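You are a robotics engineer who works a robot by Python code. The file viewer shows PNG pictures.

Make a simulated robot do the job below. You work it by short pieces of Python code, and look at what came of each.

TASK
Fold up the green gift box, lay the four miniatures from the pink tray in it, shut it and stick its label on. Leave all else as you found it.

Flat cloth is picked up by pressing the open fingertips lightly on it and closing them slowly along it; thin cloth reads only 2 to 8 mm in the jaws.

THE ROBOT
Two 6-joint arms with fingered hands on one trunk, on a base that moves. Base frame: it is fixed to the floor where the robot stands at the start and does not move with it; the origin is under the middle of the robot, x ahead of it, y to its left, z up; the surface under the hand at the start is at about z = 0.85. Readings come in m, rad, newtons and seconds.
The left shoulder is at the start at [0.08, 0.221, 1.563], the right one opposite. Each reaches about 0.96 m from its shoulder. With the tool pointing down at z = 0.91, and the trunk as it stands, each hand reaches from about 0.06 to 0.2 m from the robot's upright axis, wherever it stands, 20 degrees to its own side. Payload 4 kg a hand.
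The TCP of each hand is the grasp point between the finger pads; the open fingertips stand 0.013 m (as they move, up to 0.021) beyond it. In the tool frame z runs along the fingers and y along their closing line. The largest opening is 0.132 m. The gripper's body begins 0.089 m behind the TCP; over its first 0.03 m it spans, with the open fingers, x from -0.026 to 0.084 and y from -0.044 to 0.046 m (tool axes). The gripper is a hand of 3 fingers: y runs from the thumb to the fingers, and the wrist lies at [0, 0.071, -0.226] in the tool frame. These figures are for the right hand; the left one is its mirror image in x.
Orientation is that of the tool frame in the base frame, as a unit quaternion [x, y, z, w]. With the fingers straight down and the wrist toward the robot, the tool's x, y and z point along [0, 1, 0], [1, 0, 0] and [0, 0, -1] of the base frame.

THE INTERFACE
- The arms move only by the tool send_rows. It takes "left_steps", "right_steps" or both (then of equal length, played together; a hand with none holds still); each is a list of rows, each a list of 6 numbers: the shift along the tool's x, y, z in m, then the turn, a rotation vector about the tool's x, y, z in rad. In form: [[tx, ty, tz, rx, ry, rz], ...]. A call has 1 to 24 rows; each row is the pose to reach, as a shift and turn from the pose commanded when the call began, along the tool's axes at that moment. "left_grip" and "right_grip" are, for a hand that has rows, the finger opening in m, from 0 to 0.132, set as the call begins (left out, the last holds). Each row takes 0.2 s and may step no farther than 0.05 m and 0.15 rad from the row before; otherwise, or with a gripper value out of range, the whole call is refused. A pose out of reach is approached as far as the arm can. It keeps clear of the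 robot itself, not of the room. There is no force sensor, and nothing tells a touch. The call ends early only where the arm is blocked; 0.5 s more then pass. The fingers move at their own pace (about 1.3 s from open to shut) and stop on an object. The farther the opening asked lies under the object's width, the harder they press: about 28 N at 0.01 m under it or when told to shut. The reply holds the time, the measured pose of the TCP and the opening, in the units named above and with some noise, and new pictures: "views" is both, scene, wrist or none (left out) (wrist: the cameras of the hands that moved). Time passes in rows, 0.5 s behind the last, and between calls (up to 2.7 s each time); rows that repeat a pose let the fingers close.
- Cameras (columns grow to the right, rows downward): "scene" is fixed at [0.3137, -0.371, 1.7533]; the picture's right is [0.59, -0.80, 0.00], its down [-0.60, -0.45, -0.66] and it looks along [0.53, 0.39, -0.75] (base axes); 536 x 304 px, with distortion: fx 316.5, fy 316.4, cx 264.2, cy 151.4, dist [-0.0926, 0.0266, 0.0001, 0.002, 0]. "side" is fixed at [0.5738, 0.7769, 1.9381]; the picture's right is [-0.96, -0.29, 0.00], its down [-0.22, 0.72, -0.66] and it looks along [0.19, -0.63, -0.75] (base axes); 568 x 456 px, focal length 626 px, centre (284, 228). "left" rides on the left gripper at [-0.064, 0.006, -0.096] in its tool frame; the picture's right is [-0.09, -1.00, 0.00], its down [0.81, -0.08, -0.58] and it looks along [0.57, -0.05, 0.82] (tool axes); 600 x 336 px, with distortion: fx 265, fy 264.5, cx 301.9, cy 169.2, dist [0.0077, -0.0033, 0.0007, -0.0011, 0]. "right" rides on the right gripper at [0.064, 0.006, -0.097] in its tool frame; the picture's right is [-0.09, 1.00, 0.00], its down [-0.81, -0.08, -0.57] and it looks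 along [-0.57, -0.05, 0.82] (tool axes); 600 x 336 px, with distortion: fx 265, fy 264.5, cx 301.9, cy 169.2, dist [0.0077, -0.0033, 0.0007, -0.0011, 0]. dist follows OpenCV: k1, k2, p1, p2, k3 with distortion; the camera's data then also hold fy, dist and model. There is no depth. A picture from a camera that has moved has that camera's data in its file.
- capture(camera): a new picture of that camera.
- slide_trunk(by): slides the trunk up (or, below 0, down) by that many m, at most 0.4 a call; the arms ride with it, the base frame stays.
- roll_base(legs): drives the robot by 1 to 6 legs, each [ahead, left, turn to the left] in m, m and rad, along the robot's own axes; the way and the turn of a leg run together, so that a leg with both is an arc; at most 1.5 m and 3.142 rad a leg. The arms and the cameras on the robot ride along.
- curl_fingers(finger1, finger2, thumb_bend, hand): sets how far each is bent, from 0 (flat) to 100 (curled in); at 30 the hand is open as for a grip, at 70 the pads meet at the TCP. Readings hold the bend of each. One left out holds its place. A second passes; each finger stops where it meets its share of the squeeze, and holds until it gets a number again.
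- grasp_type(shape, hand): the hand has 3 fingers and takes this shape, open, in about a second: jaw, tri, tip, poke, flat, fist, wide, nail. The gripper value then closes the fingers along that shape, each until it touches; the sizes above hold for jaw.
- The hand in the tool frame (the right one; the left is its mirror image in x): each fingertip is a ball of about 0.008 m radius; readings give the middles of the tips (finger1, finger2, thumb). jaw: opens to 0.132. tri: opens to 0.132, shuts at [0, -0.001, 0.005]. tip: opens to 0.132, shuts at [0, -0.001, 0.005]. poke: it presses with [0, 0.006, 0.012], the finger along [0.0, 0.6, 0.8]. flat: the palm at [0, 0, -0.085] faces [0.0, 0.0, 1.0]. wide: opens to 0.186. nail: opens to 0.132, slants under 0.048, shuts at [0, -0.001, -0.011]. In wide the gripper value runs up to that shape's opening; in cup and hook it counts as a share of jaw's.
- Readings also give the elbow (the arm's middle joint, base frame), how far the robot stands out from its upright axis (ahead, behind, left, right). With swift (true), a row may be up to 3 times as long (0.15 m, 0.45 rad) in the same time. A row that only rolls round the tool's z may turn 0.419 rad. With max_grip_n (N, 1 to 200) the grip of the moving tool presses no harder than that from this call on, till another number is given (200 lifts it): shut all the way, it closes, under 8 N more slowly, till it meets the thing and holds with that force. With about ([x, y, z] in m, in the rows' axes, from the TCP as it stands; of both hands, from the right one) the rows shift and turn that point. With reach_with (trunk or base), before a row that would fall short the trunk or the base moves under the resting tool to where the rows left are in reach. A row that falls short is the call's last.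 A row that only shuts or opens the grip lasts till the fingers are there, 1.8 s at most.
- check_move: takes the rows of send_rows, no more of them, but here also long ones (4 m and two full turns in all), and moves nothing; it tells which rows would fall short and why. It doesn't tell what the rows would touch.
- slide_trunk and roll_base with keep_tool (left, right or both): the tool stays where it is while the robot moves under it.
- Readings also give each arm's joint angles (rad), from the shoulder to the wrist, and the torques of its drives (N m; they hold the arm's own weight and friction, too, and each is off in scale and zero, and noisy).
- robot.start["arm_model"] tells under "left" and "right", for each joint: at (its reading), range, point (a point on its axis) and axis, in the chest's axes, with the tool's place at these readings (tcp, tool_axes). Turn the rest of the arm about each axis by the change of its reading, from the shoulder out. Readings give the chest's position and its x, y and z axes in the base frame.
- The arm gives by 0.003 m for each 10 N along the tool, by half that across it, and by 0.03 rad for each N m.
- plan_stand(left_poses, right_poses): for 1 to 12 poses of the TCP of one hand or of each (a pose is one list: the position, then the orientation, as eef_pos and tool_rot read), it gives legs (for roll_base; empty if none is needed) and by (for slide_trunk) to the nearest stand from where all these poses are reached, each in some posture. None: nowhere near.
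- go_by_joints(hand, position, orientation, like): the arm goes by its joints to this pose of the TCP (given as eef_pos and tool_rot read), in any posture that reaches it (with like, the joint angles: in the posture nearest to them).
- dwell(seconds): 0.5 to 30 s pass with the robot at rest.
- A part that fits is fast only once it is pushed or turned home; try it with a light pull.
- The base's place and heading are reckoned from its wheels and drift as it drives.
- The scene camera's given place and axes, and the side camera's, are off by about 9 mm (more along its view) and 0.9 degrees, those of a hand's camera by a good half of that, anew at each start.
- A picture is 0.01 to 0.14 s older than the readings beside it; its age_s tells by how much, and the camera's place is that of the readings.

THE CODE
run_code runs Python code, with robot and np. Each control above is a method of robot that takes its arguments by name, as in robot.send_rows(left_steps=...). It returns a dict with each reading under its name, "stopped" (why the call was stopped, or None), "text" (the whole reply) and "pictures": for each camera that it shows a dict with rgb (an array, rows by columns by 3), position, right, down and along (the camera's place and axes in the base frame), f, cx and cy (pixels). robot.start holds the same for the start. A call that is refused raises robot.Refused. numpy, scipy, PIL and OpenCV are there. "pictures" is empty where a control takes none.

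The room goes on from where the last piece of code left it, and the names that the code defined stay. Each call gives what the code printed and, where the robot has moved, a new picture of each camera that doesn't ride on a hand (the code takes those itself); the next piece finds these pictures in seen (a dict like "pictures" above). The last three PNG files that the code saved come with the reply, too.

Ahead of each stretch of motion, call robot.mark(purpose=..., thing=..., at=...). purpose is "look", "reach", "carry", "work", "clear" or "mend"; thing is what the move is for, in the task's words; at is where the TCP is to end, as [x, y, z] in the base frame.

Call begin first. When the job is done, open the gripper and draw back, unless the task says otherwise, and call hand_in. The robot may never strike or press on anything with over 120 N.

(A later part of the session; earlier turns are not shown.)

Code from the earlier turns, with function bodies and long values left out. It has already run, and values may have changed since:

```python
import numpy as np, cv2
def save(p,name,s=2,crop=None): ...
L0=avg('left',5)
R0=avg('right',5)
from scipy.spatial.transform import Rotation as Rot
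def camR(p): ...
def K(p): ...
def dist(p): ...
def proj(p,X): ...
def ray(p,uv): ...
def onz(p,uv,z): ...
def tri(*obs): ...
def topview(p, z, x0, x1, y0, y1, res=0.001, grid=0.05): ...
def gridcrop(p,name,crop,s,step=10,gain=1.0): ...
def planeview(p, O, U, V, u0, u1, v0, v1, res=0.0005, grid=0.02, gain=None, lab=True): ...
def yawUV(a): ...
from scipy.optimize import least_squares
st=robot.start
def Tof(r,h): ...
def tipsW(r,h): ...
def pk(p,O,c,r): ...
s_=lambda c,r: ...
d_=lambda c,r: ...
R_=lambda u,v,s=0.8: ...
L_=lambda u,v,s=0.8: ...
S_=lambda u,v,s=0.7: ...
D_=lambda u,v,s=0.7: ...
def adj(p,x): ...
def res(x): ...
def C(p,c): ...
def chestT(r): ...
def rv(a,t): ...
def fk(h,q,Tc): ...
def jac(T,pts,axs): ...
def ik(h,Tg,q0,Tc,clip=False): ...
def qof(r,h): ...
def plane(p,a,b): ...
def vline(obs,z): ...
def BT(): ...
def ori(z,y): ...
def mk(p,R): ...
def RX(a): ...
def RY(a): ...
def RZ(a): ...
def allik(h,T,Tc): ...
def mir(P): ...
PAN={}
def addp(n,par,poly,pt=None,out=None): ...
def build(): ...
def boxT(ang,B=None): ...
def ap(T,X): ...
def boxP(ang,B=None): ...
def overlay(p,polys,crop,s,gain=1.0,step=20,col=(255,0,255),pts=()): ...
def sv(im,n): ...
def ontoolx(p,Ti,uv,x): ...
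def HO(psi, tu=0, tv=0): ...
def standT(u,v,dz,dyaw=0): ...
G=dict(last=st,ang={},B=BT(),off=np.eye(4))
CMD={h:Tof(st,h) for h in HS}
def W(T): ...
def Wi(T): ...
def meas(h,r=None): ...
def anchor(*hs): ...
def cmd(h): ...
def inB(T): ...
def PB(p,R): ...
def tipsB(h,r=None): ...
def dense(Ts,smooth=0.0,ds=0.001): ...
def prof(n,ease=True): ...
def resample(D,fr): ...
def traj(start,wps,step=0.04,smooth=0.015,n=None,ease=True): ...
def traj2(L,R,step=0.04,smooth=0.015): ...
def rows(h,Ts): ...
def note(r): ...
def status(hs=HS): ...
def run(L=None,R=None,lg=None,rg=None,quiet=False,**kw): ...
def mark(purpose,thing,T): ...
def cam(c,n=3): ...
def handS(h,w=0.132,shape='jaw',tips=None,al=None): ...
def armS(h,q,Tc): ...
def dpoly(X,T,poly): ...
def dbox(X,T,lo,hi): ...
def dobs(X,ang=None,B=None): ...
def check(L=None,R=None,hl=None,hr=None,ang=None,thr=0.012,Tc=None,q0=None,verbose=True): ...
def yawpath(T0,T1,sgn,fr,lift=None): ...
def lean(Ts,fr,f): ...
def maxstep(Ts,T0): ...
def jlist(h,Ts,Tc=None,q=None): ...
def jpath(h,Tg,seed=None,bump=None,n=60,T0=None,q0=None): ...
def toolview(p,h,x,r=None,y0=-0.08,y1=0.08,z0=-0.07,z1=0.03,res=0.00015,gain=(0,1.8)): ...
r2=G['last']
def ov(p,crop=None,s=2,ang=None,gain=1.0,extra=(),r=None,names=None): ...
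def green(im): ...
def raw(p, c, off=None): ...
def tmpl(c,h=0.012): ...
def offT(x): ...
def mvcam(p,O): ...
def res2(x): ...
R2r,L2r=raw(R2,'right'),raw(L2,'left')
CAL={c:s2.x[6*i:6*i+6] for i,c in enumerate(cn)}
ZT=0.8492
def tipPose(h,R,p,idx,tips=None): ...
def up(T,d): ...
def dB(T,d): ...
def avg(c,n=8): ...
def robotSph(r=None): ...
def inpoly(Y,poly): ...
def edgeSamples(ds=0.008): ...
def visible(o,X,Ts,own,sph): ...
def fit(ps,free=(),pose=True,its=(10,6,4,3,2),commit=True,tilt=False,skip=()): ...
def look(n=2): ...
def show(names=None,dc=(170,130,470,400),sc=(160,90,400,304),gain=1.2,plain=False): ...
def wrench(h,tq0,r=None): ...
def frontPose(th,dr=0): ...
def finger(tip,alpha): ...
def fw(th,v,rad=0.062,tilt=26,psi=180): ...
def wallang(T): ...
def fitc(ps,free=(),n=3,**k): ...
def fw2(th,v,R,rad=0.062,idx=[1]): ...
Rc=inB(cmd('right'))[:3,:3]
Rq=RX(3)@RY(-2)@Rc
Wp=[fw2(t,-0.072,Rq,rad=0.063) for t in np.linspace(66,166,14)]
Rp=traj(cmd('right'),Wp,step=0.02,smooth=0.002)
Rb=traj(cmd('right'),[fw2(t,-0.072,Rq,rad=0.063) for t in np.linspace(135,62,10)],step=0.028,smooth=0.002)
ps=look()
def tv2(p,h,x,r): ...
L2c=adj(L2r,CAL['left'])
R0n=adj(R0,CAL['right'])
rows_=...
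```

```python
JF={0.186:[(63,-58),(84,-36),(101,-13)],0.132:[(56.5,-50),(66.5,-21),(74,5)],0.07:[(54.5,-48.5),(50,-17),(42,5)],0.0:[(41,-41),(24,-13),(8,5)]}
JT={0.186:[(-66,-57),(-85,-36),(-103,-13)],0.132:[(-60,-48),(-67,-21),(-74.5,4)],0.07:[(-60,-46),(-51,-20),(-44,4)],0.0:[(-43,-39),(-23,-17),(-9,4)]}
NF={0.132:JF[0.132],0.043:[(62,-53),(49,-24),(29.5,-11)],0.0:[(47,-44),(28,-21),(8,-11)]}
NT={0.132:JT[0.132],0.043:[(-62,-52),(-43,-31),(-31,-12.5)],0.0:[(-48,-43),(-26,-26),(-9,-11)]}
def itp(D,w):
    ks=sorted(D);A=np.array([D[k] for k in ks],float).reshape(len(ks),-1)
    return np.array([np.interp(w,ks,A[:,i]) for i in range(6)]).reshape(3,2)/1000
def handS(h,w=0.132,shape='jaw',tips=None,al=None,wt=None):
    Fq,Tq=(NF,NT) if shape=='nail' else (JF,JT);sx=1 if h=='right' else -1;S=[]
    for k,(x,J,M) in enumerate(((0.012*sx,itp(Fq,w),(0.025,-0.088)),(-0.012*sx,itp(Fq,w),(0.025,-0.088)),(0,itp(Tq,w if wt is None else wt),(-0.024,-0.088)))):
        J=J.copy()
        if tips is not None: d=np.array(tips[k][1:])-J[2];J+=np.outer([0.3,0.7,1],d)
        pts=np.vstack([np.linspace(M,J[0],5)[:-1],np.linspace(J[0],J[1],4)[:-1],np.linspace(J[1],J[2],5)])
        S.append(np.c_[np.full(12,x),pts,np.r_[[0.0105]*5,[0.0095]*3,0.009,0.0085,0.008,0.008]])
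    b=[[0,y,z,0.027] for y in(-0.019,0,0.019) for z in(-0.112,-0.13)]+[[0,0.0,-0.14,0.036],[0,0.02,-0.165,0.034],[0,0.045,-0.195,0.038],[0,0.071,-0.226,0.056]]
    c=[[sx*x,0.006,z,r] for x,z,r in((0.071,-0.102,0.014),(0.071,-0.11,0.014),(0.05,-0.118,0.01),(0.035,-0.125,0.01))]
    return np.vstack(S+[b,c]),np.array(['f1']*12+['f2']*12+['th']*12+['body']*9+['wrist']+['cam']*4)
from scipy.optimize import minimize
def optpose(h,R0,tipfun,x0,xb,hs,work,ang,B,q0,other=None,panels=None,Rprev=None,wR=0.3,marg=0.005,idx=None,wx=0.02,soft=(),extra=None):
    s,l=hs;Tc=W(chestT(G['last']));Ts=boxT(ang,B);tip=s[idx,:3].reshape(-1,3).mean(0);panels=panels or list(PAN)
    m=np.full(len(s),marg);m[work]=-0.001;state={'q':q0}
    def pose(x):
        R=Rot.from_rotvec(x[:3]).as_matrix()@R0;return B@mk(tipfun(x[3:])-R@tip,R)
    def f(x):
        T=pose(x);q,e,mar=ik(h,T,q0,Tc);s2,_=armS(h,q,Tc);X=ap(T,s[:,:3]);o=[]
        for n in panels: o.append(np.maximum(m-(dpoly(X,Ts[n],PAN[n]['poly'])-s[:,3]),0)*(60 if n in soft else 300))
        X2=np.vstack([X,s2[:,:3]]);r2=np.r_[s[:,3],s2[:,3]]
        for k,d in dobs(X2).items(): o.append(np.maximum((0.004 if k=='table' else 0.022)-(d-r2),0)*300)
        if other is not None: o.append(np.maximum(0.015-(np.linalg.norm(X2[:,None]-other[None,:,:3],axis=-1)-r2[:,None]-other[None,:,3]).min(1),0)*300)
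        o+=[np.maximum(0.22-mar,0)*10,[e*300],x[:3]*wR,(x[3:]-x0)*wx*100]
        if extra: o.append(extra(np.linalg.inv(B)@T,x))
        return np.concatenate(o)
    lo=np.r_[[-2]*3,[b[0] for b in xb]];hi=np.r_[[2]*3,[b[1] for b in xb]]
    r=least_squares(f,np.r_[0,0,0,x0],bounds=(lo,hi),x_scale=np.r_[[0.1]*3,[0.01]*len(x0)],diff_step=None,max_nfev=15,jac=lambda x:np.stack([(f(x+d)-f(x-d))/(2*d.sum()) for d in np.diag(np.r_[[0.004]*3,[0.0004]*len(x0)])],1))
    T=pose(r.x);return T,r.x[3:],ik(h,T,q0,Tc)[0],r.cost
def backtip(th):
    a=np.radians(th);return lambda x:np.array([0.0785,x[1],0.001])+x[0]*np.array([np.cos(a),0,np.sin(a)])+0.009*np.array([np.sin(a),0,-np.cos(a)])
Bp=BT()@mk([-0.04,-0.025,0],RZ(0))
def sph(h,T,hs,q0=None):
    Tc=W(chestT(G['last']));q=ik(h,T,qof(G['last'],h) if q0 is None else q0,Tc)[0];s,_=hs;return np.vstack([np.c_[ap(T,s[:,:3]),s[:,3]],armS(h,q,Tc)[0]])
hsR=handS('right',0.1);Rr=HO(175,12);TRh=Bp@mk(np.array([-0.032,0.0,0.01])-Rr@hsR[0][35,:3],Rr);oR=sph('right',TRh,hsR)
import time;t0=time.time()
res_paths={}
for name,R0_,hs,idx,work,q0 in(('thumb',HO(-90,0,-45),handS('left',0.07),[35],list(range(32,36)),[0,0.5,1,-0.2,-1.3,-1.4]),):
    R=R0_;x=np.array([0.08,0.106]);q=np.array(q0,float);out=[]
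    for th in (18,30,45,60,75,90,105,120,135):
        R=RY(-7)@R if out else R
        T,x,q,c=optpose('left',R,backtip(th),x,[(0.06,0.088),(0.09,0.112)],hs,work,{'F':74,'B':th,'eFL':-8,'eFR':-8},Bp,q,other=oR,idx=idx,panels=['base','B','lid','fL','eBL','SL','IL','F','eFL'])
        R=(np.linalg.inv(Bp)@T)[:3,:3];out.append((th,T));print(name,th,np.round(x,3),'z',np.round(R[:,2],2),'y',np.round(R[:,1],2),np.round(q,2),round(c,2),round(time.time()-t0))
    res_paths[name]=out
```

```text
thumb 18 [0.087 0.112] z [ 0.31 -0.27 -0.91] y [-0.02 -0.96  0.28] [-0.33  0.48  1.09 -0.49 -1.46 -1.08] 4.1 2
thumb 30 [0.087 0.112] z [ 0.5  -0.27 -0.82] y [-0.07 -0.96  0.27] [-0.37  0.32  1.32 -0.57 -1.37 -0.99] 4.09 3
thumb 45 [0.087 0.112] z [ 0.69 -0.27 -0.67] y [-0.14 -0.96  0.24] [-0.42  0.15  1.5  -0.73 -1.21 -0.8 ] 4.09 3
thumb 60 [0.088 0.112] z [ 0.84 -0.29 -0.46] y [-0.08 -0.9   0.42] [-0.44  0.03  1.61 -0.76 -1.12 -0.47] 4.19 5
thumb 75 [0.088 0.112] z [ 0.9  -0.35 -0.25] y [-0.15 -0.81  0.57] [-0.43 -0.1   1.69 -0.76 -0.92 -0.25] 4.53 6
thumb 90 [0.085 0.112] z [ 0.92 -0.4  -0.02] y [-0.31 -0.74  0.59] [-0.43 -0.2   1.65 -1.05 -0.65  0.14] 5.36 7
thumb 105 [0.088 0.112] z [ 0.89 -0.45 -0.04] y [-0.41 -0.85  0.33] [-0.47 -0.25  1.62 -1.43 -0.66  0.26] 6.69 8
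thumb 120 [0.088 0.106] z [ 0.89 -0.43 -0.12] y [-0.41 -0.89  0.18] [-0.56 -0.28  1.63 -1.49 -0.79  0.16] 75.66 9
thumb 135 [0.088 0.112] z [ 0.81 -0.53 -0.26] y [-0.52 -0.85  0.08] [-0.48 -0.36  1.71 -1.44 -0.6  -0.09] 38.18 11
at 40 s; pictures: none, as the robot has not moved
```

```python
def sideR(th,e,yaw,thumb=True,k=0.85):
    w=RZ(yaw)@np.array([0,np.cos(np.radians(e)),np.sin(np.radians(e))]);a=np.radians(th*k);n=np.array([-np.sin(a),0,np.cos(a)])
    return ori(-w,n if thumb else -n)
PL=['base','B','lid','fL','eBL','SL','IL','F','eFL']
def trial(name,thumb,hs,ths=(18,40,65,90,112,135)):
    idx=[35] if thumb else [11,23];work=list(range(31,36)) if thumb else list(range(7,12))+list(range(19,24));out=[]
    for th in ths:
        R=sideR(th,32,-10+th*0.2,thumb)
        o=allik('left',Bp@mk(backtip(th)([0.08,0.106])-R@hs[0][idx,:3].mean(0),R),W(chestT(G['last'])));o=[a for a in o if a[0][4]<0]
        q=o[0][0] if o else np.array([0,0.5,1,0,-1.3,0.])
        T,x,q,c=optpose('left',R,backtip(th),np.array([0.078,0.104]),[(0.06,0.095),(0.08,0.112)],hs,work,{'F':74,'B':th,'eFL':-8,'eFR':-8},Bp,q,other=oR,idx=idx,panels=PL,marg=0.003)
        R=(np.linalg.inv(Bp)@T)[:3,:3];out.append((th,T));print(name,th,np.round(x,3),'z',np.round(R[:,2],2),'y',np.round(R[:,1],2),np.round(q,2),round(c,2))
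    res_paths[name]=out
trial('th70',True,handS('left',0.07));trial('th110',True,handS('left',0.11));trial('f70',False,handS('left',0.07));trial('fn',False,handS('left',0.043,'nail'))
```

```text
th70 18 [0.076 0.11 ] z [-0.15 -0.92 -0.36] y [-0.3  -0.31  0.9 ] [ 0.07  0.74  0.45  0.58 -1.21 -2.18] 0.0
th70 40 [0.073 0.105] z [-0.11 -0.91 -0.4 ] y [-0.61 -0.25  0.75] [ 0.08  0.43  1.04  0.64 -1.23 -2.31] 0.0
th70 65 [0.069 0.107] z [ 0.03 -0.86 -0.51] y [-0.86 -0.28  0.43] [ 0.07  0.16  1.44  0.64 -1.04 -2.51] 0.0
th70 90 [0.071 0.112] z [ 0.14 -0.85 -0.51] y [-0.95 -0.26  0.19] [ 0.09 -0.    1.6   0.81 -0.87 -2.78] 0.0
th70 112 [0.078 0.105] z [ 0.1  -0.89 -0.45] y [-0.99 -0.04 -0.14] [ 0.18 -0.04  1.51  1.33 -0.92  2.78] 0.0
th70 135 [0.077 0.112] z [ 0.22 -0.84 -0.5 ] y [-0.91  0.01 -0.42] [ 0.21 -0.14  1.5   1.59 -0.92  2.25] 0.0
th110 18 [0.078 0.112] z [-0.16 -0.97 -0.2 ] y [-0.53 -0.09  0.84] [ 0.14  0.63  0.57  0.86 -1.21 -2.5 ] 0.98
th110 40 [0.079 0.112] z [-0.03 -0.97 -0.24] y [-0.87 -0.1   0.49] [ 0.17  0.29  1.1   1.07 -1.06 -2.8 ] 0.98
th110 65 [0.085 0.112] z [ 0.52 -0.82 -0.25] y [-0.82 -0.56  0.14] [-0.05 -0.13  1.55  1.01 -0.27 -2.68] 4.28
th110 90 [0.093 0.109] z [-0.02 -0.43 -0.9 ] y [-1.   -0.08  0.06] [-0.12  0.04  1.84  0.23 -1.17 -2.79] 14.54
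th110 112 [0.079 0.105] z [ 0.24 -0.71 -0.66] y [-0.93  0.02 -0.36] [ 0.1  -0.18  1.69  1.22 -0.74  2.54] 14.46
th110 135 [0.095 0.112] z [ 0.11 -0.96 -0.26] y [-0.99 -0.08 -0.13] [ 0.27 -0.16  1.48  1.58 -1.03  2.64] 20.57
f70 18 [0.091 0.112] z [ 0.21 -0.58 -0.79] y [ 0.42  0.78 -0.46] [ 0.05  0.62  0.63  1.22 -1.63  0.77] 7.53
f70 40 [0.089 0.112] z [ 0.16 -0.79 -0.59] y [ 0.55  0.57 -0.62] [ 0.12  0.78  0.25  1.34 -1.85  0.45] 15.46
f70 65 [0.082 0.108] z [ 0.1  -0.86 -0.5 ] y [ 0.84  0.34 -0.42] [ 0.13  0.64  0.56  1.19 -2.09  0.19] 15.22
f70 90 [0.061 0.094] z [-0.03 -0.92 -0.39] y [ 0.95 -0.15  0.28] [ 0.11  0.68  0.42  0.62 -1.99 -0.9 ] 4.34
f70 112 [0.064 0.104] z [ 0.14 -0.91 -0.38] y [ 0.79 -0.13  0.6 ] [ 0.14  0.34  1.03  0.63 -1.93 -0.97] 1.45
f70 135 [0.06  0.107] z [ 0.23 -0.84 -0.5 ] y [ 0.91 -0.    0.42] [ 0.13  0.21  1.24  0.69 -2.   -0.59] 2.58
fn 18 [0.08 0.1 ] z [ 0.23 -0.7  -0.68] y [ 0.22  0.72 -0.66] [ 0.06  0.66  0.4   1.47 -1.55  0.74] 17.21
fn 40 [0.08  0.112] z [ 0.2  -0.75 -0.64] y [ 0.56  0.62 -0.55] [ 0.1   0.77  0.25  1.29 -1.76  0.39] 2.79
fn 65 [0.071 0.096] z [ 0.08 -0.82 -0.57] y [ 0.86  0.35 -0.37] [ 0.08  0.8   0.21  1.05 -1.95  0.01] 8.45
fn 90 [0.06  0.112] z [ 0.23 -0.86 -0.45] y [0.95 0.09 0.31] [ 0.11  0.42  0.91  0.8  -1.95 -0.54] 2.45
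fn 112 [0.06 0.09] z [-0.06 -0.92 -0.38] y [ 0.98 -0.12  0.14] [ 0.07  0.76  0.21  0.67 -1.97 -0.83] 1.9
fn 135 [0.06  0.108] z [ 0.24 -0.87 -0.44] y [ 0.88 -0.    0.48] [ 0.11  0.25  1.14  0.71 -1.92 -0.69] 1.1
at 40 s; pictures: none, as the robot has not moved
```

```python
hs=handS('left',0.07);idx=[35];work=list(range(31,36))
def seq(hs,T0,q,ths,Bq,other,x=np.array([0.076,0.108]),marg=0.004,wR=0.5,pre=None):
    R=(np.linalg.inv(Bq)@T0)[:3,:3];out=[];pth=ths[0]
    for th in ths:
        if pre: R=pre(th,th-pth,R)
        pth=th
        T,x,q,c=optpose('left',R,backtip(th),x,[(0.06,0.09),(0.085,0.110)],hs,work,{'F':74,'B':th,'eFL':-8,'eFR':-8},Bq,q,other=other,idx=idx,panels=PL,marg=marg,wR=wR)
        R=(np.linalg.inv(Bq)@T)[:3,:3];out.append((th,T));print(th,np.round(x,3),'z',np.round(R[:,2],2),'y',np.round(R[:,1],2),np.round(q,2),round(c,2))
    return out
o=seq(hs,res_paths['th70'][0][1],np.array([0.07,0.74,0.45,0.58,-1.21,-2.18]),[10,18,28,40,52,65,78,90,100,110,120,130,138],Bp,oR,pre=lambda th,d,R:Rot.from_rotvec(R[:,2]*np.radians(d)*0.0).as_matrix()@RY(-d*0.45)@R)
```

```text
10 [0.09 0.11] z [ 0.2  -0.9  -0.39] y [-0.31 -0.44  0.84] [ 0.05  0.42  0.99  0.5  -1.09 -1.82] 4.82
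18 [0.084 0.11 ] z [ 0.04 -0.97 -0.23] y [-0.38 -0.23  0.9 ] [ 0.12  0.55  0.71  0.76 -1.14 -2.16] 0.01
28 [0.085 0.11 ] z [ 0.04 -0.97 -0.22] y [-0.44 -0.22  0.87] [ 0.12  0.48  0.85  0.78 -1.16 -2.18] 0.0
40 [0.086 0.11 ] z [ 0.05 -0.98 -0.21] y [-0.52 -0.2   0.83] [ 0.13  0.4   1.    0.8  -1.17 -2.2 ] 0.0
52 [0.086 0.11 ] z [ 0.06 -0.98 -0.2 ] y [-0.59 -0.2   0.78] [ 0.14  0.32  1.15  0.82 -1.16 -2.23] 0.0
65 [0.087 0.109] z [ 0.08 -0.98 -0.2 ] y [-0.67 -0.2   0.72] [ 0.15  0.23  1.29  0.86 -1.14 -2.28] 0.0
78 [0.087 0.109] z [ 0.1  -0.98 -0.19] y [-0.73 -0.2   0.65] [ 0.16  0.15  1.39  0.9  -1.11 -2.36] 0.0
90 [0.087 0.109] z [ 0.11 -0.98 -0.18] y [-0.79 -0.19  0.58] [ 0.17  0.08  1.46  0.96 -1.07 -2.45] 0.0
100 [0.087 0.109] z [ 0.12 -0.98 -0.17] y [-0.83 -0.19  0.52] [ 0.18  0.02  1.51  1.02 -1.03 -2.54] 0.0
110 [0.088 0.109] z [ 0.13 -0.98 -0.17] y [-0.87 -0.2   0.46] [ 0.19 -0.04  1.53  1.09 -0.99 -2.65] 0.0
120 [0.088 0.109] z [ 0.14 -0.98 -0.16] y [-0.9  -0.19  0.39] [ 0.2  -0.08  1.54  1.18 -0.96 -2.78] 0.0
130 [0.085 0.108] z [ 0.22 -0.96 -0.18] y [-0.89 -0.27  0.37] [ 0.18 -0.16  1.6   1.16 -0.84 -2.78] 0.0
138 [0.083 0.11 ] z [ 0.3  -0.94 -0.14] y [-0.89 -0.33  0.31] [ 0.17 -0.21  1.57  1.33 -0.72 -2.95] 1.72
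at 40 s; pictures: none, as the robot has not moved
```

```python
Bp=BT()@mk([-0.035,-0.045,0],RZ(5))
hsR=handS('right',0.118);Rr=HO(178,9);TRh=Bp@mk(np.array([-0.026,0.0,0.0105])-Rr@hsR[0][35,:3],Rr);oR=sph('right',TRh,hsR)
def rep(h,T,hs,ang,B,thr=0.015,q0=None):
    Tc=W(chestT(G['last']));q,e,m=ik(h,T,qof(G['last'],h) if q0 is None else q0,Tc);s,l=hs;s2,l2=armS(h,q,Tc)
    X=np.vstack([ap(T,s[:,:3]),s2[:,:3]]);r=np.r_[s[:,3],s2[:,3]];l=np.r_[l,l2]
    o=[((d-r).min(),k,str(l[(d-r).argmin()])) for k,d in dobs(X,ang,B).items()]
    print('  q',np.round(q,2),'m',round(m.min(),2),'e',round(e,4),' '.join('%s-%s %.0f;'%(c,k,v*1000) for v,k,c in sorted(o) if v<(thr if k in PAN else 0.05)))
    return q
for th in (120,130,138): rep('right',TRh,hsR,{'F':74,'B':th},Bp)
def ex(T,x):
    w=ap(Bp@T,[0,0.071,-0.226])
    return np.array([max(0,0.195-(w[2]-ZT))*60,max(0,0.36+T[2,2])*8])
def seq(hs,T0,q,ths,Bq,other,x=np.array([0.08,0.106]),marg=0.003,wR=0.5,pre=None):
    R=(np.linalg.inv(Bp)@T0)[:3,:3];out=[];pth=ths[0]
    for th in ths:
        if pre: R=pre(th,th-pth,R)
        pth=th;a={'F':74,'B':th,'eFL':-8,'eFR':-8}
        T,x,q,c=optpose('left',R,backtip(th),x,[(0.066,0.086),(0.085,0.106)],hs,work,a,Bq,q,other=other,idx=idx,panels=PL,marg=marg,wR=wR,extra=ex)
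        R=(np.linalg.inv(Bq)@T)[:3,:3];out.append((th,np.linalg.inv(Bq)@T));print(th,np.round(x,3),'z',np.round(R[:,2],2),'y',np.round(R[:,1],2),round(c,2));rep('left',T,hs,a,Bq,0.008,q)
    return out
T0=Bp@mk([0,0,0],ori([-0.1,-0.92,-0.36],[-0.25,-0.3,0.92]))
oB=seq(hs,T0,np.array([0.07,0.74,0.45,0.58,-1.21,-2.18]),[20,30,45,60,75,90,105,118,128,138],Bp,oR,pre=lambda th,d,R:RY(-d*0.4)@R)
```

```text
q [-0.62 -0.25  1.85 -0.54 -0.92 -2.38] m 0.62 e 0.0001 th-base 1; th-table 3; body-F 12;
  q [-0.62 -0.25  1.85 -0.54 -0.92 -2.38] m 0.62 e 0.0001 th-base 1; th-table 3; body-F 12;
  q [-0.62 -0.25  1.85 -0.54 -0.92 -2.38] m 0.62 e 0.0001 body-tuck -13; body-lid -12; th-base 1; th-table 3; body-F 12;
20 [0.073 0.106] z [-0.23 -0.9  -0.36] y [-0.23 -0.31  0.92] 0.0
  q [ 0.05  0.76  0.43  0.55 -1.26 -2.07] m 0.4 e 0.0 th-B -0; th-eBL -0; th-lid 1; th-fL 2; th-table 9;
30 [0.073 0.106] z [-0.21 -0.91 -0.37] y [-0.29 -0.3   0.91] 0.0
  q [ 0.05  0.61  0.74  0.54 -1.34 -2.02] m 0.66 e 0.0 th-B -0; th-eBL 0; th-lid 1; th-fL 2; th-table 22;
45 [0.073 0.106] z [-0.17 -0.91 -0.39] y [-0.39 -0.3   0.87] 0.0
  q [ 0.05  0.47  1.03  0.53 -1.38 -2.  ] m 0.63 e 0.0 th-B 0; th-eBL 1; th-lid 1; th-fL 2; th-table 38;
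60 [0.073 0.106] z [-0.15 -0.9  -0.4 ] y [-0.47 -0.29  0.83] 0.0
  q [ 0.05  0.37  1.22  0.53 -1.38 -2.01] m 0.63 e 0.0 th-B 0; th-eBL 2; th-lid 2; th-fL 3;
75 [0.07  0.106] z [-0.1  -0.91 -0.4 ] y [-0.55 -0.28  0.78] 0.0
  q [ 0.05  0.26  1.39  0.55 -1.34 -2.04] m 0.67 e 0.0 th-B -0; th-eBL 2; body-fL 3; th-lid 3;
90 [0.069 0.106] z [-0.   -0.93 -0.36] y [-0.66 -0.27  0.7 ] 0.0
  q [ 0.06  0.11  1.53  0.61 -1.19 -2.1 ] m 0.82 e 0.0 th-B -0; th-eBL 2; body-fL 3; th-lid 4;
105 [0.066 0.106] z [-0.03 -0.93 -0.36] y [-0.85 -0.16  0.5 ] 0.01
  q [ 0.09  0.03  1.56  0.79 -1.05 -2.47] m 0.53 e 0.0 th-B 0; body-fL 3; th-eBL 3; th-lid 6;
118 [0.086 0.106] z [-0.02 -0.94 -0.35] y [-0.95 -0.09  0.3 ] 0.01
  q [ 0.12 -0.07  1.63  0.99 -0.96 -2.79] m 0.22 e 0.0 th-lid -0; th-fL 2; th-B 3;
128 [0.086 0.106] z [ 0.11 -0.95 -0.28] y [-0.94 -0.19  0.27] 1.67
  q [ 0.1  -0.18  1.66  1.08 -0.78 -2.81] m 0.19 e 0.0 th-lid -0; body-fL 1; th-B 3; th-eBL 7; cam-table 39;
138 [0.086 0.106] z [ 0.27 -0.95 -0.16] y [-0.9  -0.31  0.3 ] 9.38
  q [ 0.05 -0.27  1.63  1.28 -0.56 -2.87] m 0.13 e 0.0 body-fL -1; th-lid -0; th-B 3; cam-eFL 5; th-eBL 5; cam-table 16;
at 40 s; pictures: none, as the robot has not moved
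```

```python
def ex(T,x):
    w=ap(Bp@T,[0,0.071,-0.226])
    return np.array([max(0,0.185-(w[2]-ZT))*60,max(0,0.30+T[2,2])*3])
def seq(hs,T0,q,ths,Bq,other,x=np.array([0.076,0.106]),marg=0.003,wR=0.6,pre=None):
    R=(np.linalg.inv(Bp)@T0)[:3,:3];out=[];pth=ths[0]
    for th in ths:
        if pre: R=pre(th,th-pth,R)
        pth=th;a={'F':74,'B':th,'eFL':-8,'eFR':-8}
        T,x,q,c=optpose('left',R,backtip(th),x,[(0.073,0.081),(0.085,0.107)],hs,work,a,Bq,q,other=other,idx=idx,panels=PL,marg=marg,wR=wR,extra=ex)
        R=(np.linalg.inv(Bq)@T)[:3,:3];out.append((th,np.linalg.inv(Bq)@T));print(th,np.round(x,3),'z',np.round(R[:,2],2),'y',np.round(R[:,1],2),round(c,2),end='');rep('left',T,hs,a,Bq,0.008,q)
    return out
T0=Bp@mk([0,0,0],ori([-0.18,-0.92,-0.34],[-0.25,-0.3,0.92]))
oB=seq(hs,T0,np.array([0.07,0.74,0.45,0.58,-1.21,-2.18]),[20,32,45,60,75,90,102,114,125,136],Bp,oR,pre=lambda th,d,R:RY(-d*0.5)@R)
# pinch pose on the front wall
def wallpt(th,v,rad): a=np.radians(th);return np.array([-0.0785-rad*np.cos(a),v,0.001+rad*np.sin(a)])
Rpn=HO(180,16);pin=mk(wallpt(74,0.035,0.05)-Rpn@np.array([0,0,-0.011]),Rpn)
rep('right',G['B']@pin,handS('right',0.043,'nail'),G['ang'],G['B']);rep('right',Bp@pin,handS('right',0.0,'nail'),G['ang'],Bp)
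piv=np.array([0,-0.185,0]);tiltT=lambda a:mk(piv,RX(a))@mk(-piv,np.eye(3))
rep('right',Bp@tiltT(8)@pin,handS('right',0.0,'nail'),G['ang'],Bp@tiltT(8))
```

```text
20 [0.075 0.107] z [-0.19 -0.92 -0.34] y [-0.24 -0.29  0.93] 0.0  q [ 0.06  0.68  0.56  0.58 -1.27 -2.04] m 0.52 e 0.0 th-B -0; th-eBL 0; th-lid 0; th-fL 1; th-table 10;
32 [0.075 0.107] z [-0.15 -0.92 -0.35] y [-0.34 -0.29  0.9 ] 0.0  q [ 0.06  0.53  0.88  0.57 -1.32 -2.01] m 0.69 e 0.0 th-B 0; th-eBL 1; th-lid 1; th-fL 1; th-table 25;
45 [0.075 0.107] z [-0.11 -0.92 -0.37] y [-0.44 -0.29  0.85] 0.0  q [ 0.06  0.41  1.11  0.57 -1.32 -2.01] m 0.69 e 0.0 th-B 0; th-lid 1; th-eBL 1; th-fL 1; th-table 40;
60 [0.075 0.107] z [-0.07 -0.92 -0.38] y [-0.54 -0.28  0.79] 0.0  q [ 0.06  0.3   1.3   0.58 -1.29 -2.04] m 0.72 e 0.0 th-B 0; th-lid 1; th-eBL 1; th-fL 2;
75 [0.076 0.105] z [-0.03 -0.92 -0.38] y [-0.64 -0.28  0.72] 0.0  q [ 0.06  0.18  1.46  0.58 -1.22 -2.08] m 0.78 e 0.0 th-B -0; th-lid 0; th-fL 1; th-eBL 2;
90 [0.076 0.106] z [ 0.02 -0.92 -0.39] y [-0.72 -0.29  0.63] 0.0  q [ 0.05  0.08  1.59  0.59 -1.14 -2.14] m 0.87 e 0.0 th-B 0; th-lid 0; th-fL 2; th-eBL 2;
102 [0.074 0.107] z [ 0.08 -0.93 -0.36] y [-0.79 -0.28  0.55] 0.0  q [ 0.06 -0.02  1.65  0.67 -0.99 -2.24] m 0.76 e 0.0 th-B 0; th-lid 1; th-eBL 2; th-fL 2;
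114 [0.074 0.107] z [ 0.12 -0.95 -0.3 ] y [-0.86 -0.25  0.45] 0.0  q [ 0.08 -0.1   1.65  0.84 -0.86 -2.45] m 0.55 e 0.0 th-B -0; th-lid 1; th-eBL 2; th-fL 3;
125 [0.081 0.107] z [ 0.09 -0.95 -0.3 ] y [-0.94 -0.18  0.29] 0.25  q [ 0.11 -0.14  1.64  1.04 -0.82 -2.79] m 0.21 e 0.0 th-lid 0; th-B 0; th-fL 1; th-eBL 4; cam-table 40;
136 [0.081 0.107] z [ 0.28 -0.94 -0.16] y [-0.89 -0.32  0.33] 4.47  q [ 0.05 -0.26  1.63  1.23 -0.55 -2.79] m 0.21 e 0.0 th-lid 0; th-fL 0; th-B 0; th-eBL 2; cam-table 17;
  q [-0.63 -0.2   1.87 -0.37 -0.75 -2.69] m 0.31 e 0.0 f1-table 33;
  q [-0.75 -0.25  1.91 -0.69 -0.94 -2.27] m 0.65 e 0.0 f1-F -1; f1-table 39;
  q [-0.65 -0.3   2.04 -0.51 -0.88 -2.35] m 0.53 e 0.0 f1-F -1;
at 40 s; pictures: none, as the robot has not moved
```

```python
anchor('left');CMD['left'][2,3]-=0.005
Rside=oB[0][1][:3,:3];thL=hs[0][35,:3]
def Lth(p,R=Rside,B=None): return (Bp if B is None else B)@mk(np.array(p)-R@thL,R)
Lwait=Lth([0.168,0.165,0.085],RX(-8)@Rside)
Lp=traj(cmd('left'),[up(cmd('left'),0.03),Lwait],step=0.045,smooth=0.02)
TRp=G['B']@pin
mid=G['B']@mk(pin[:3,3]+[0,-0.08,0.004],RX(2)@HO(177,22))
Rp=[cmd('right')]*2+traj(cmd('right'),[mid,TRp],n=len(Lp)-2)
check(Lp,Rp,hl=[handS('left',max(0.07,0.124-0.02*i)) for i in range(len(Lp))],thr=0.02)
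t=robot.check_move(left_steps=rows('left',Lp),right_steps=rows('right',Rp))['text'];print(t[:200])
def interpT(A,B_,f):
    return mk(A[:3,3]*(1-f)+B_[:3,3]*f,A[:3,:3]@Rot.from_rotvec(f*Rot.from_matrix(A[:3,:3].T@B_[:3,:3]).as_rotvec()).as_matrix())
def boxclear(B,ang):
    X=np.vstack([np.vstack([np.linspace(P[i],P[(i+1)%len(P)],5) for i in range(len(P))]) for P in boxP(ang,B).values()])
    return {k:round(float(d.min())*1000) for k,d in dobs(X).items() if d.min()<0.05}
for f in (0,0.25,0.5,0.75,1): print(boxclear(interpT(G['B'],Bp,f),G['ang']))
```

```text
n 13 jointmargin {'left': (0.14, 4, 0), 'right': (-0.02, 5, 0)} maxdq {'left': 0.17, 'right': 0.05} qend {'left': [0.2, 0.71, 0.64, 0.69, -1.46, -2.12], 'right': [-0.63, -0.2, 1.87, -0.37, -0.75, -2.69]}
   r f2-F 17@0 ; l th-base 18@0 ; l th-table 20@0 ; LR - 84@0,wrist,body
every row is in reach
left fingertips at the last pose, as now bent (base frame): [[0.778, 0.013, 1.04], [0.801, 0.005, 1.045], [0.826, 0.033, 0.909]]
right fingertips at the last pose, as now bent (b
{'table': 1, 'tray': 19}
{'table': 1, 'tray': 28}
{'table': 1, 'tray': 38}
{'table': 1, 'tray': 48}
{'table': 1, 'door': 31}
at 40 s; pictures: scene, side
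```

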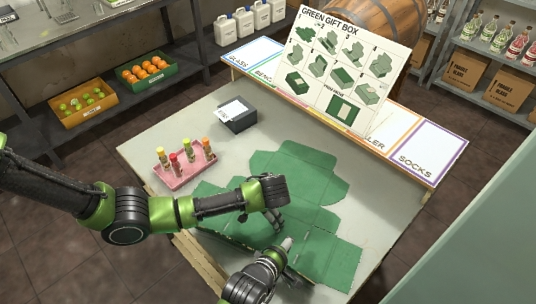

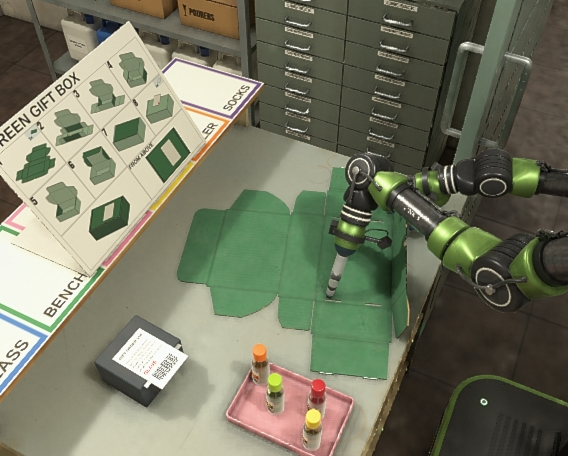

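```python
mark('reach','green gift box: pinch the front wall',TRp)
r=run(Lp,Rp)
r=run([cmd('left')],[cmd('right')],lg=0.07,rg=0.0)
print(r['right_fingertips'],r['left_fingertips'])
ps=look();fitc(ps,['F'],2);show()
```

```text
left t 44.3 pos [145.6  93.4 127.6] err [-2.  -1.  -0.3] rot [ 1.4 -0.5  0.2] w 0.1246 tips [[113.6, 86.8, 190.2], [134.5, 76.1, 195.9], [164.3, 96.8, 59.5]] q [ 0.19  0.65  0.78  0.66 -1.5  -2.07] tq [ 0.44 17.71  7.31  0.62 -0.2   0.13]
right t 44.3 pos [-88.2  34.1  37.3] err [ 1.1 -0.9 -1.2] rot [ 0.2  0.1 -0.2] w 0.0432 tips [[-120.3, 22.2, 39.2], [-119.7, 46.4, 39.6], [-61.5, 34.1, 58.1]] q [-0.64 -0.22  1.89 -0.39 -0.75 -2.67] tq [ 0.1   5.21  7.13 -0.35  0.52  0.03]
left t 46.7 pos [146.   93.  127.5] err [-1.7 -1.4 -0.4] rot [ 1.4 -0.5  0.2] w 0.0687 tips [[121.0, 89.7, 163.6], [142.2, 78.5, 169.6], [157.5, 93.8, 84.4]] q [ 0.19  0.65  0.77  0.66 -1.5  -2.07] tq [ 0.51 17.96  7.47  0.61 -0.25  0.14]
right t 46.7 pos [-88.3  34.1  37. ] err [ 1.  -0.9 -1.5] rot [ 0.3  0.2 -0.2] w 0.0 tips [[-99.4, 21.9, 46.3], [-98.6, 45.8, 46.0], [-85.7, 33.8, 51.7]] q [-0.64 -0.22  1.88 -0.39 -0.75 -2.67] tq [ 0.67  5.26  7.33 -0.36  0.64  0.01]
[[0.0121, 0.0081, -0.012], [-0.0118, 0.0075, -0.0114], [0.0002, -0.0065, -0.0134]] [[-0.0129, 0.0418, 0.0049], [0.0118, 0.0428, 0.0048], [0.0009, -0.0444, 0.0045]]
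fit: shift [ 1.3 -7.1  0. ] rot [ 0.   0.  18.9] {'F': (70.1, 48)} med 0.35 624
fit: shift [ 1.3 -7.1  0. ] rot [ 0.   0.  18.9] {'F': (70.0, 49)} med 0.33 623
at 47 s; pictures: scene, side, a.png, b.png
```

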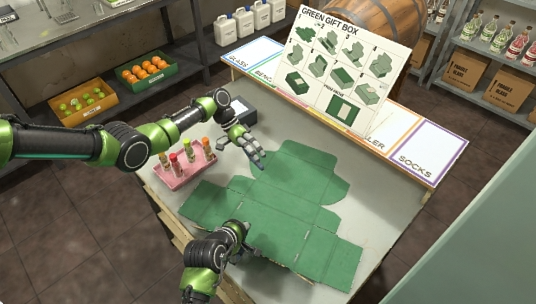

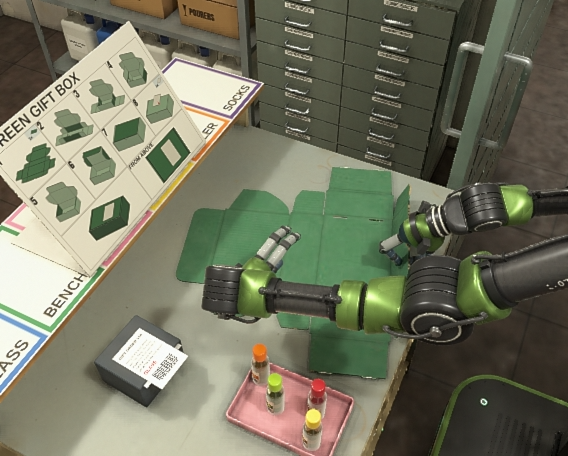

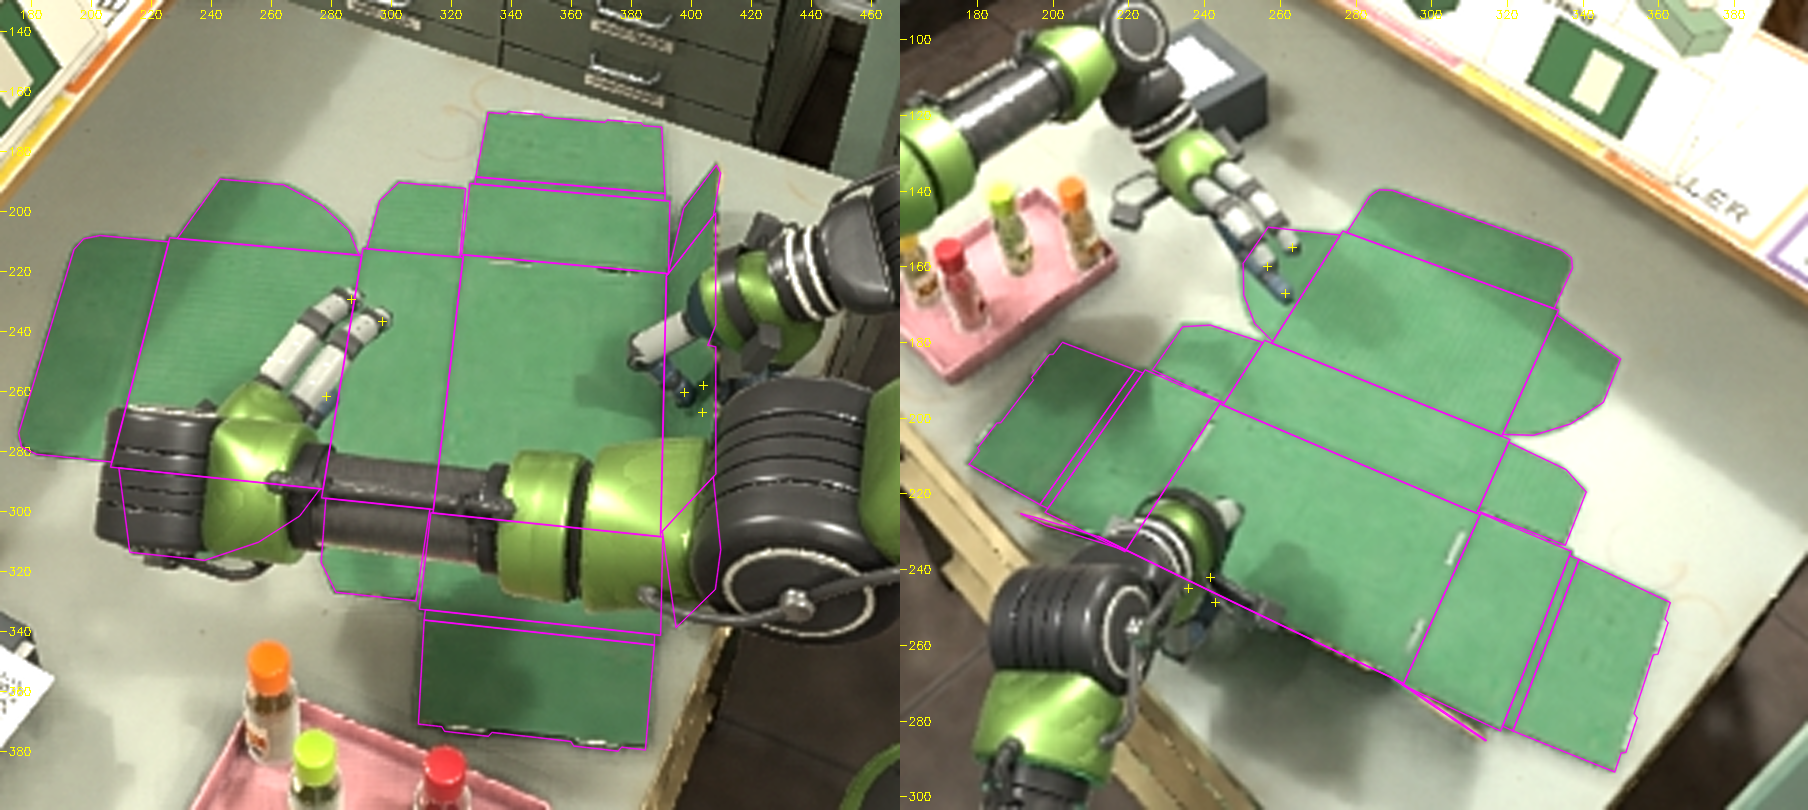

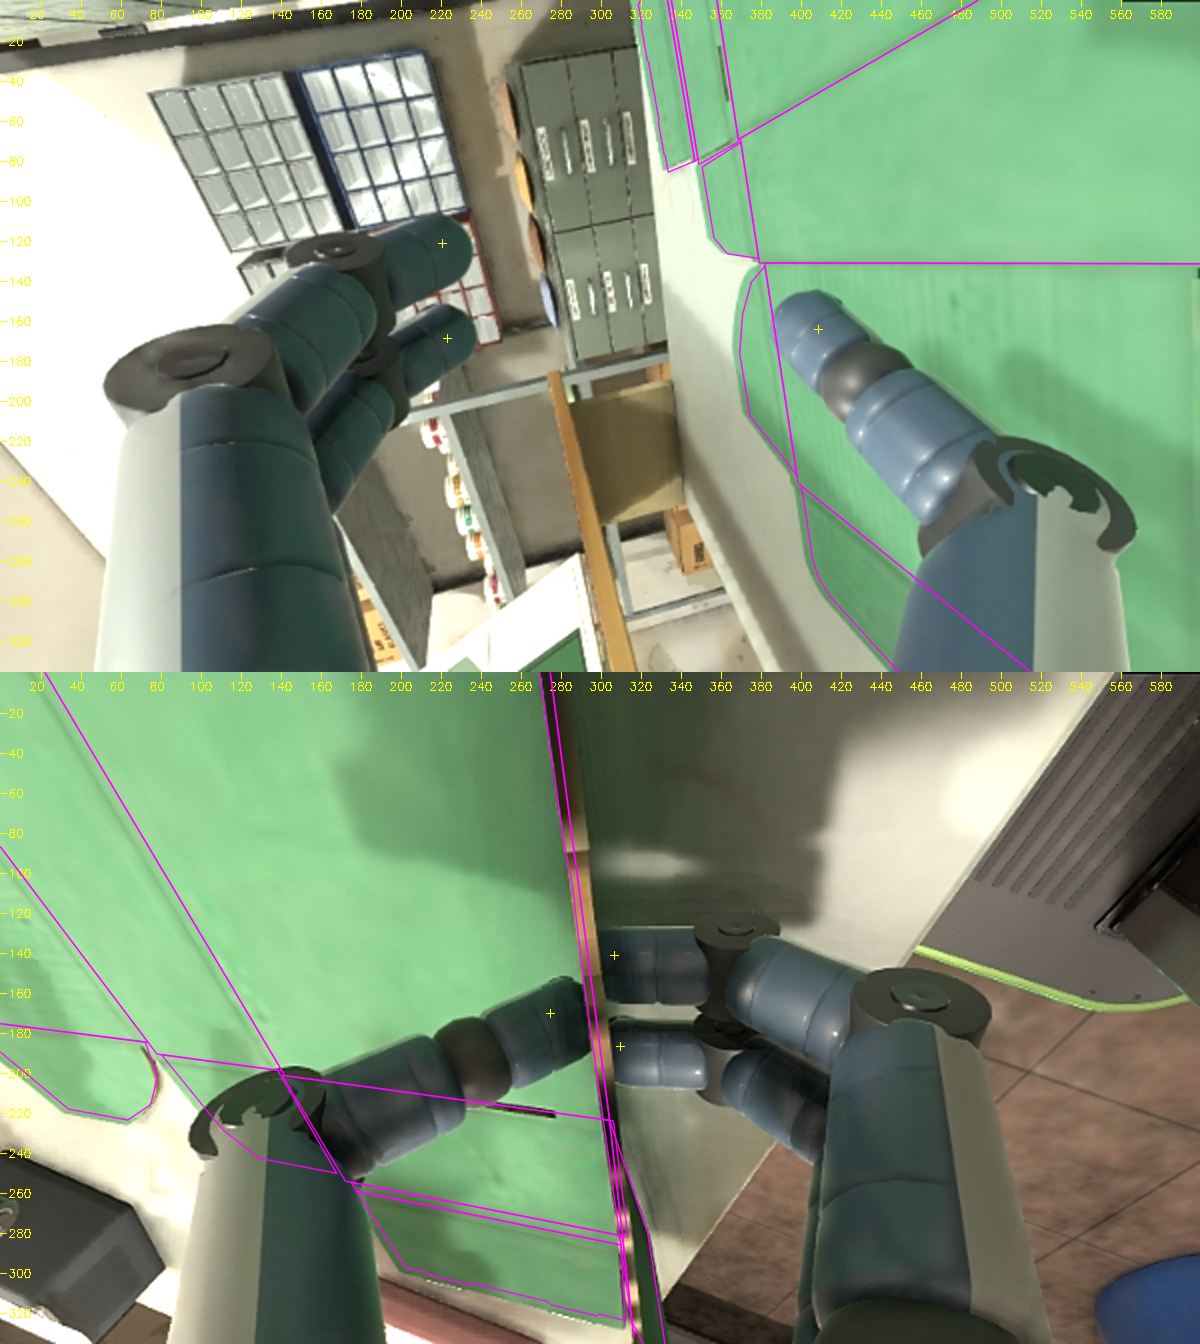

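```python
anchor('left')
pinR=inB(cmd('right'));Bs=G['B'].copy()
Bw=[interpT(Bs,Bp,f)@tiltT(8*np.clip((f-0.3)/0.7,0,1)**1.5+0.5) for f in np.linspace(0,1,12)[1:]]
Rp=traj(cmd('right'),[b@pinR for b in Bw],step=0.018,smooth=0.003)
check(R=Rp,ang={})
mark('carry','green gift box: straighten and tilt it',Rp[-1])
r=run(R=Rp)
G['B']=Bw[-1]
ps=look();fitc(ps,['F','B','lid','SL','SR'],3,tilt=True);show()
```

```text
n 7 jointmargin {'left': (0.52, 4, 0), 'right': (0.36, 5, 0)} maxdq {'left': 0.0, 'right': 0.1} qend {'left': [0.19, 0.66, 0.74, 0.66, -1.48, -2.07], 'right': [-0.65, -0.32, 2.06, -0.51, -0.87, -2.35]}
   LR - 184@0,f1,th
right t 48.6 pos [-128.7   24.6   70.3] err [-0.2  0.1 -0.4] rot [-0.2 -0.1  0. ] w 0.0 tips [[-141.4, 13.9, 78.3], [-136.8, 37.1, 80.0], [-126.8, 21.7, 84.8]] q [-0.66 -0.32  2.06 -0.52 -0.88 -2.34] tq [ 0.71  3.09  7.8  -0.5   0.49  0.13]
fit: shift [-33.7 -47.6  28. ] rot [4.71 2.61 6.13] {'F': (67.1, 52), 'B': (1.3, 0), 'lid': (-1.4, 0), 'SL': (1.2, 18), 'SR': (0.2, 29)} med 0.24 643
fit: shift [-33.7 -47.6  29. ] rot [4.52 3.19 6.22] {'F': (66.1, 49), 'B': (1.3, 0), 'lid': (-0.5, 0), 'SL': (1.0, 17), 'SR': (0.7, 27)} med 0.23 630
fit: shift [-33.7 -47.6  29.1] rot [4.52 3.15 6.23] {'F': (66.1, 49), 'B': (1.0, 0), 'lid': (-0.3, 0), 'SL': (1.0, 18), 'SR': (0.6, 27)} med 0.22 633
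at 49 s; pictures: scene, side, a.png, b.png
```

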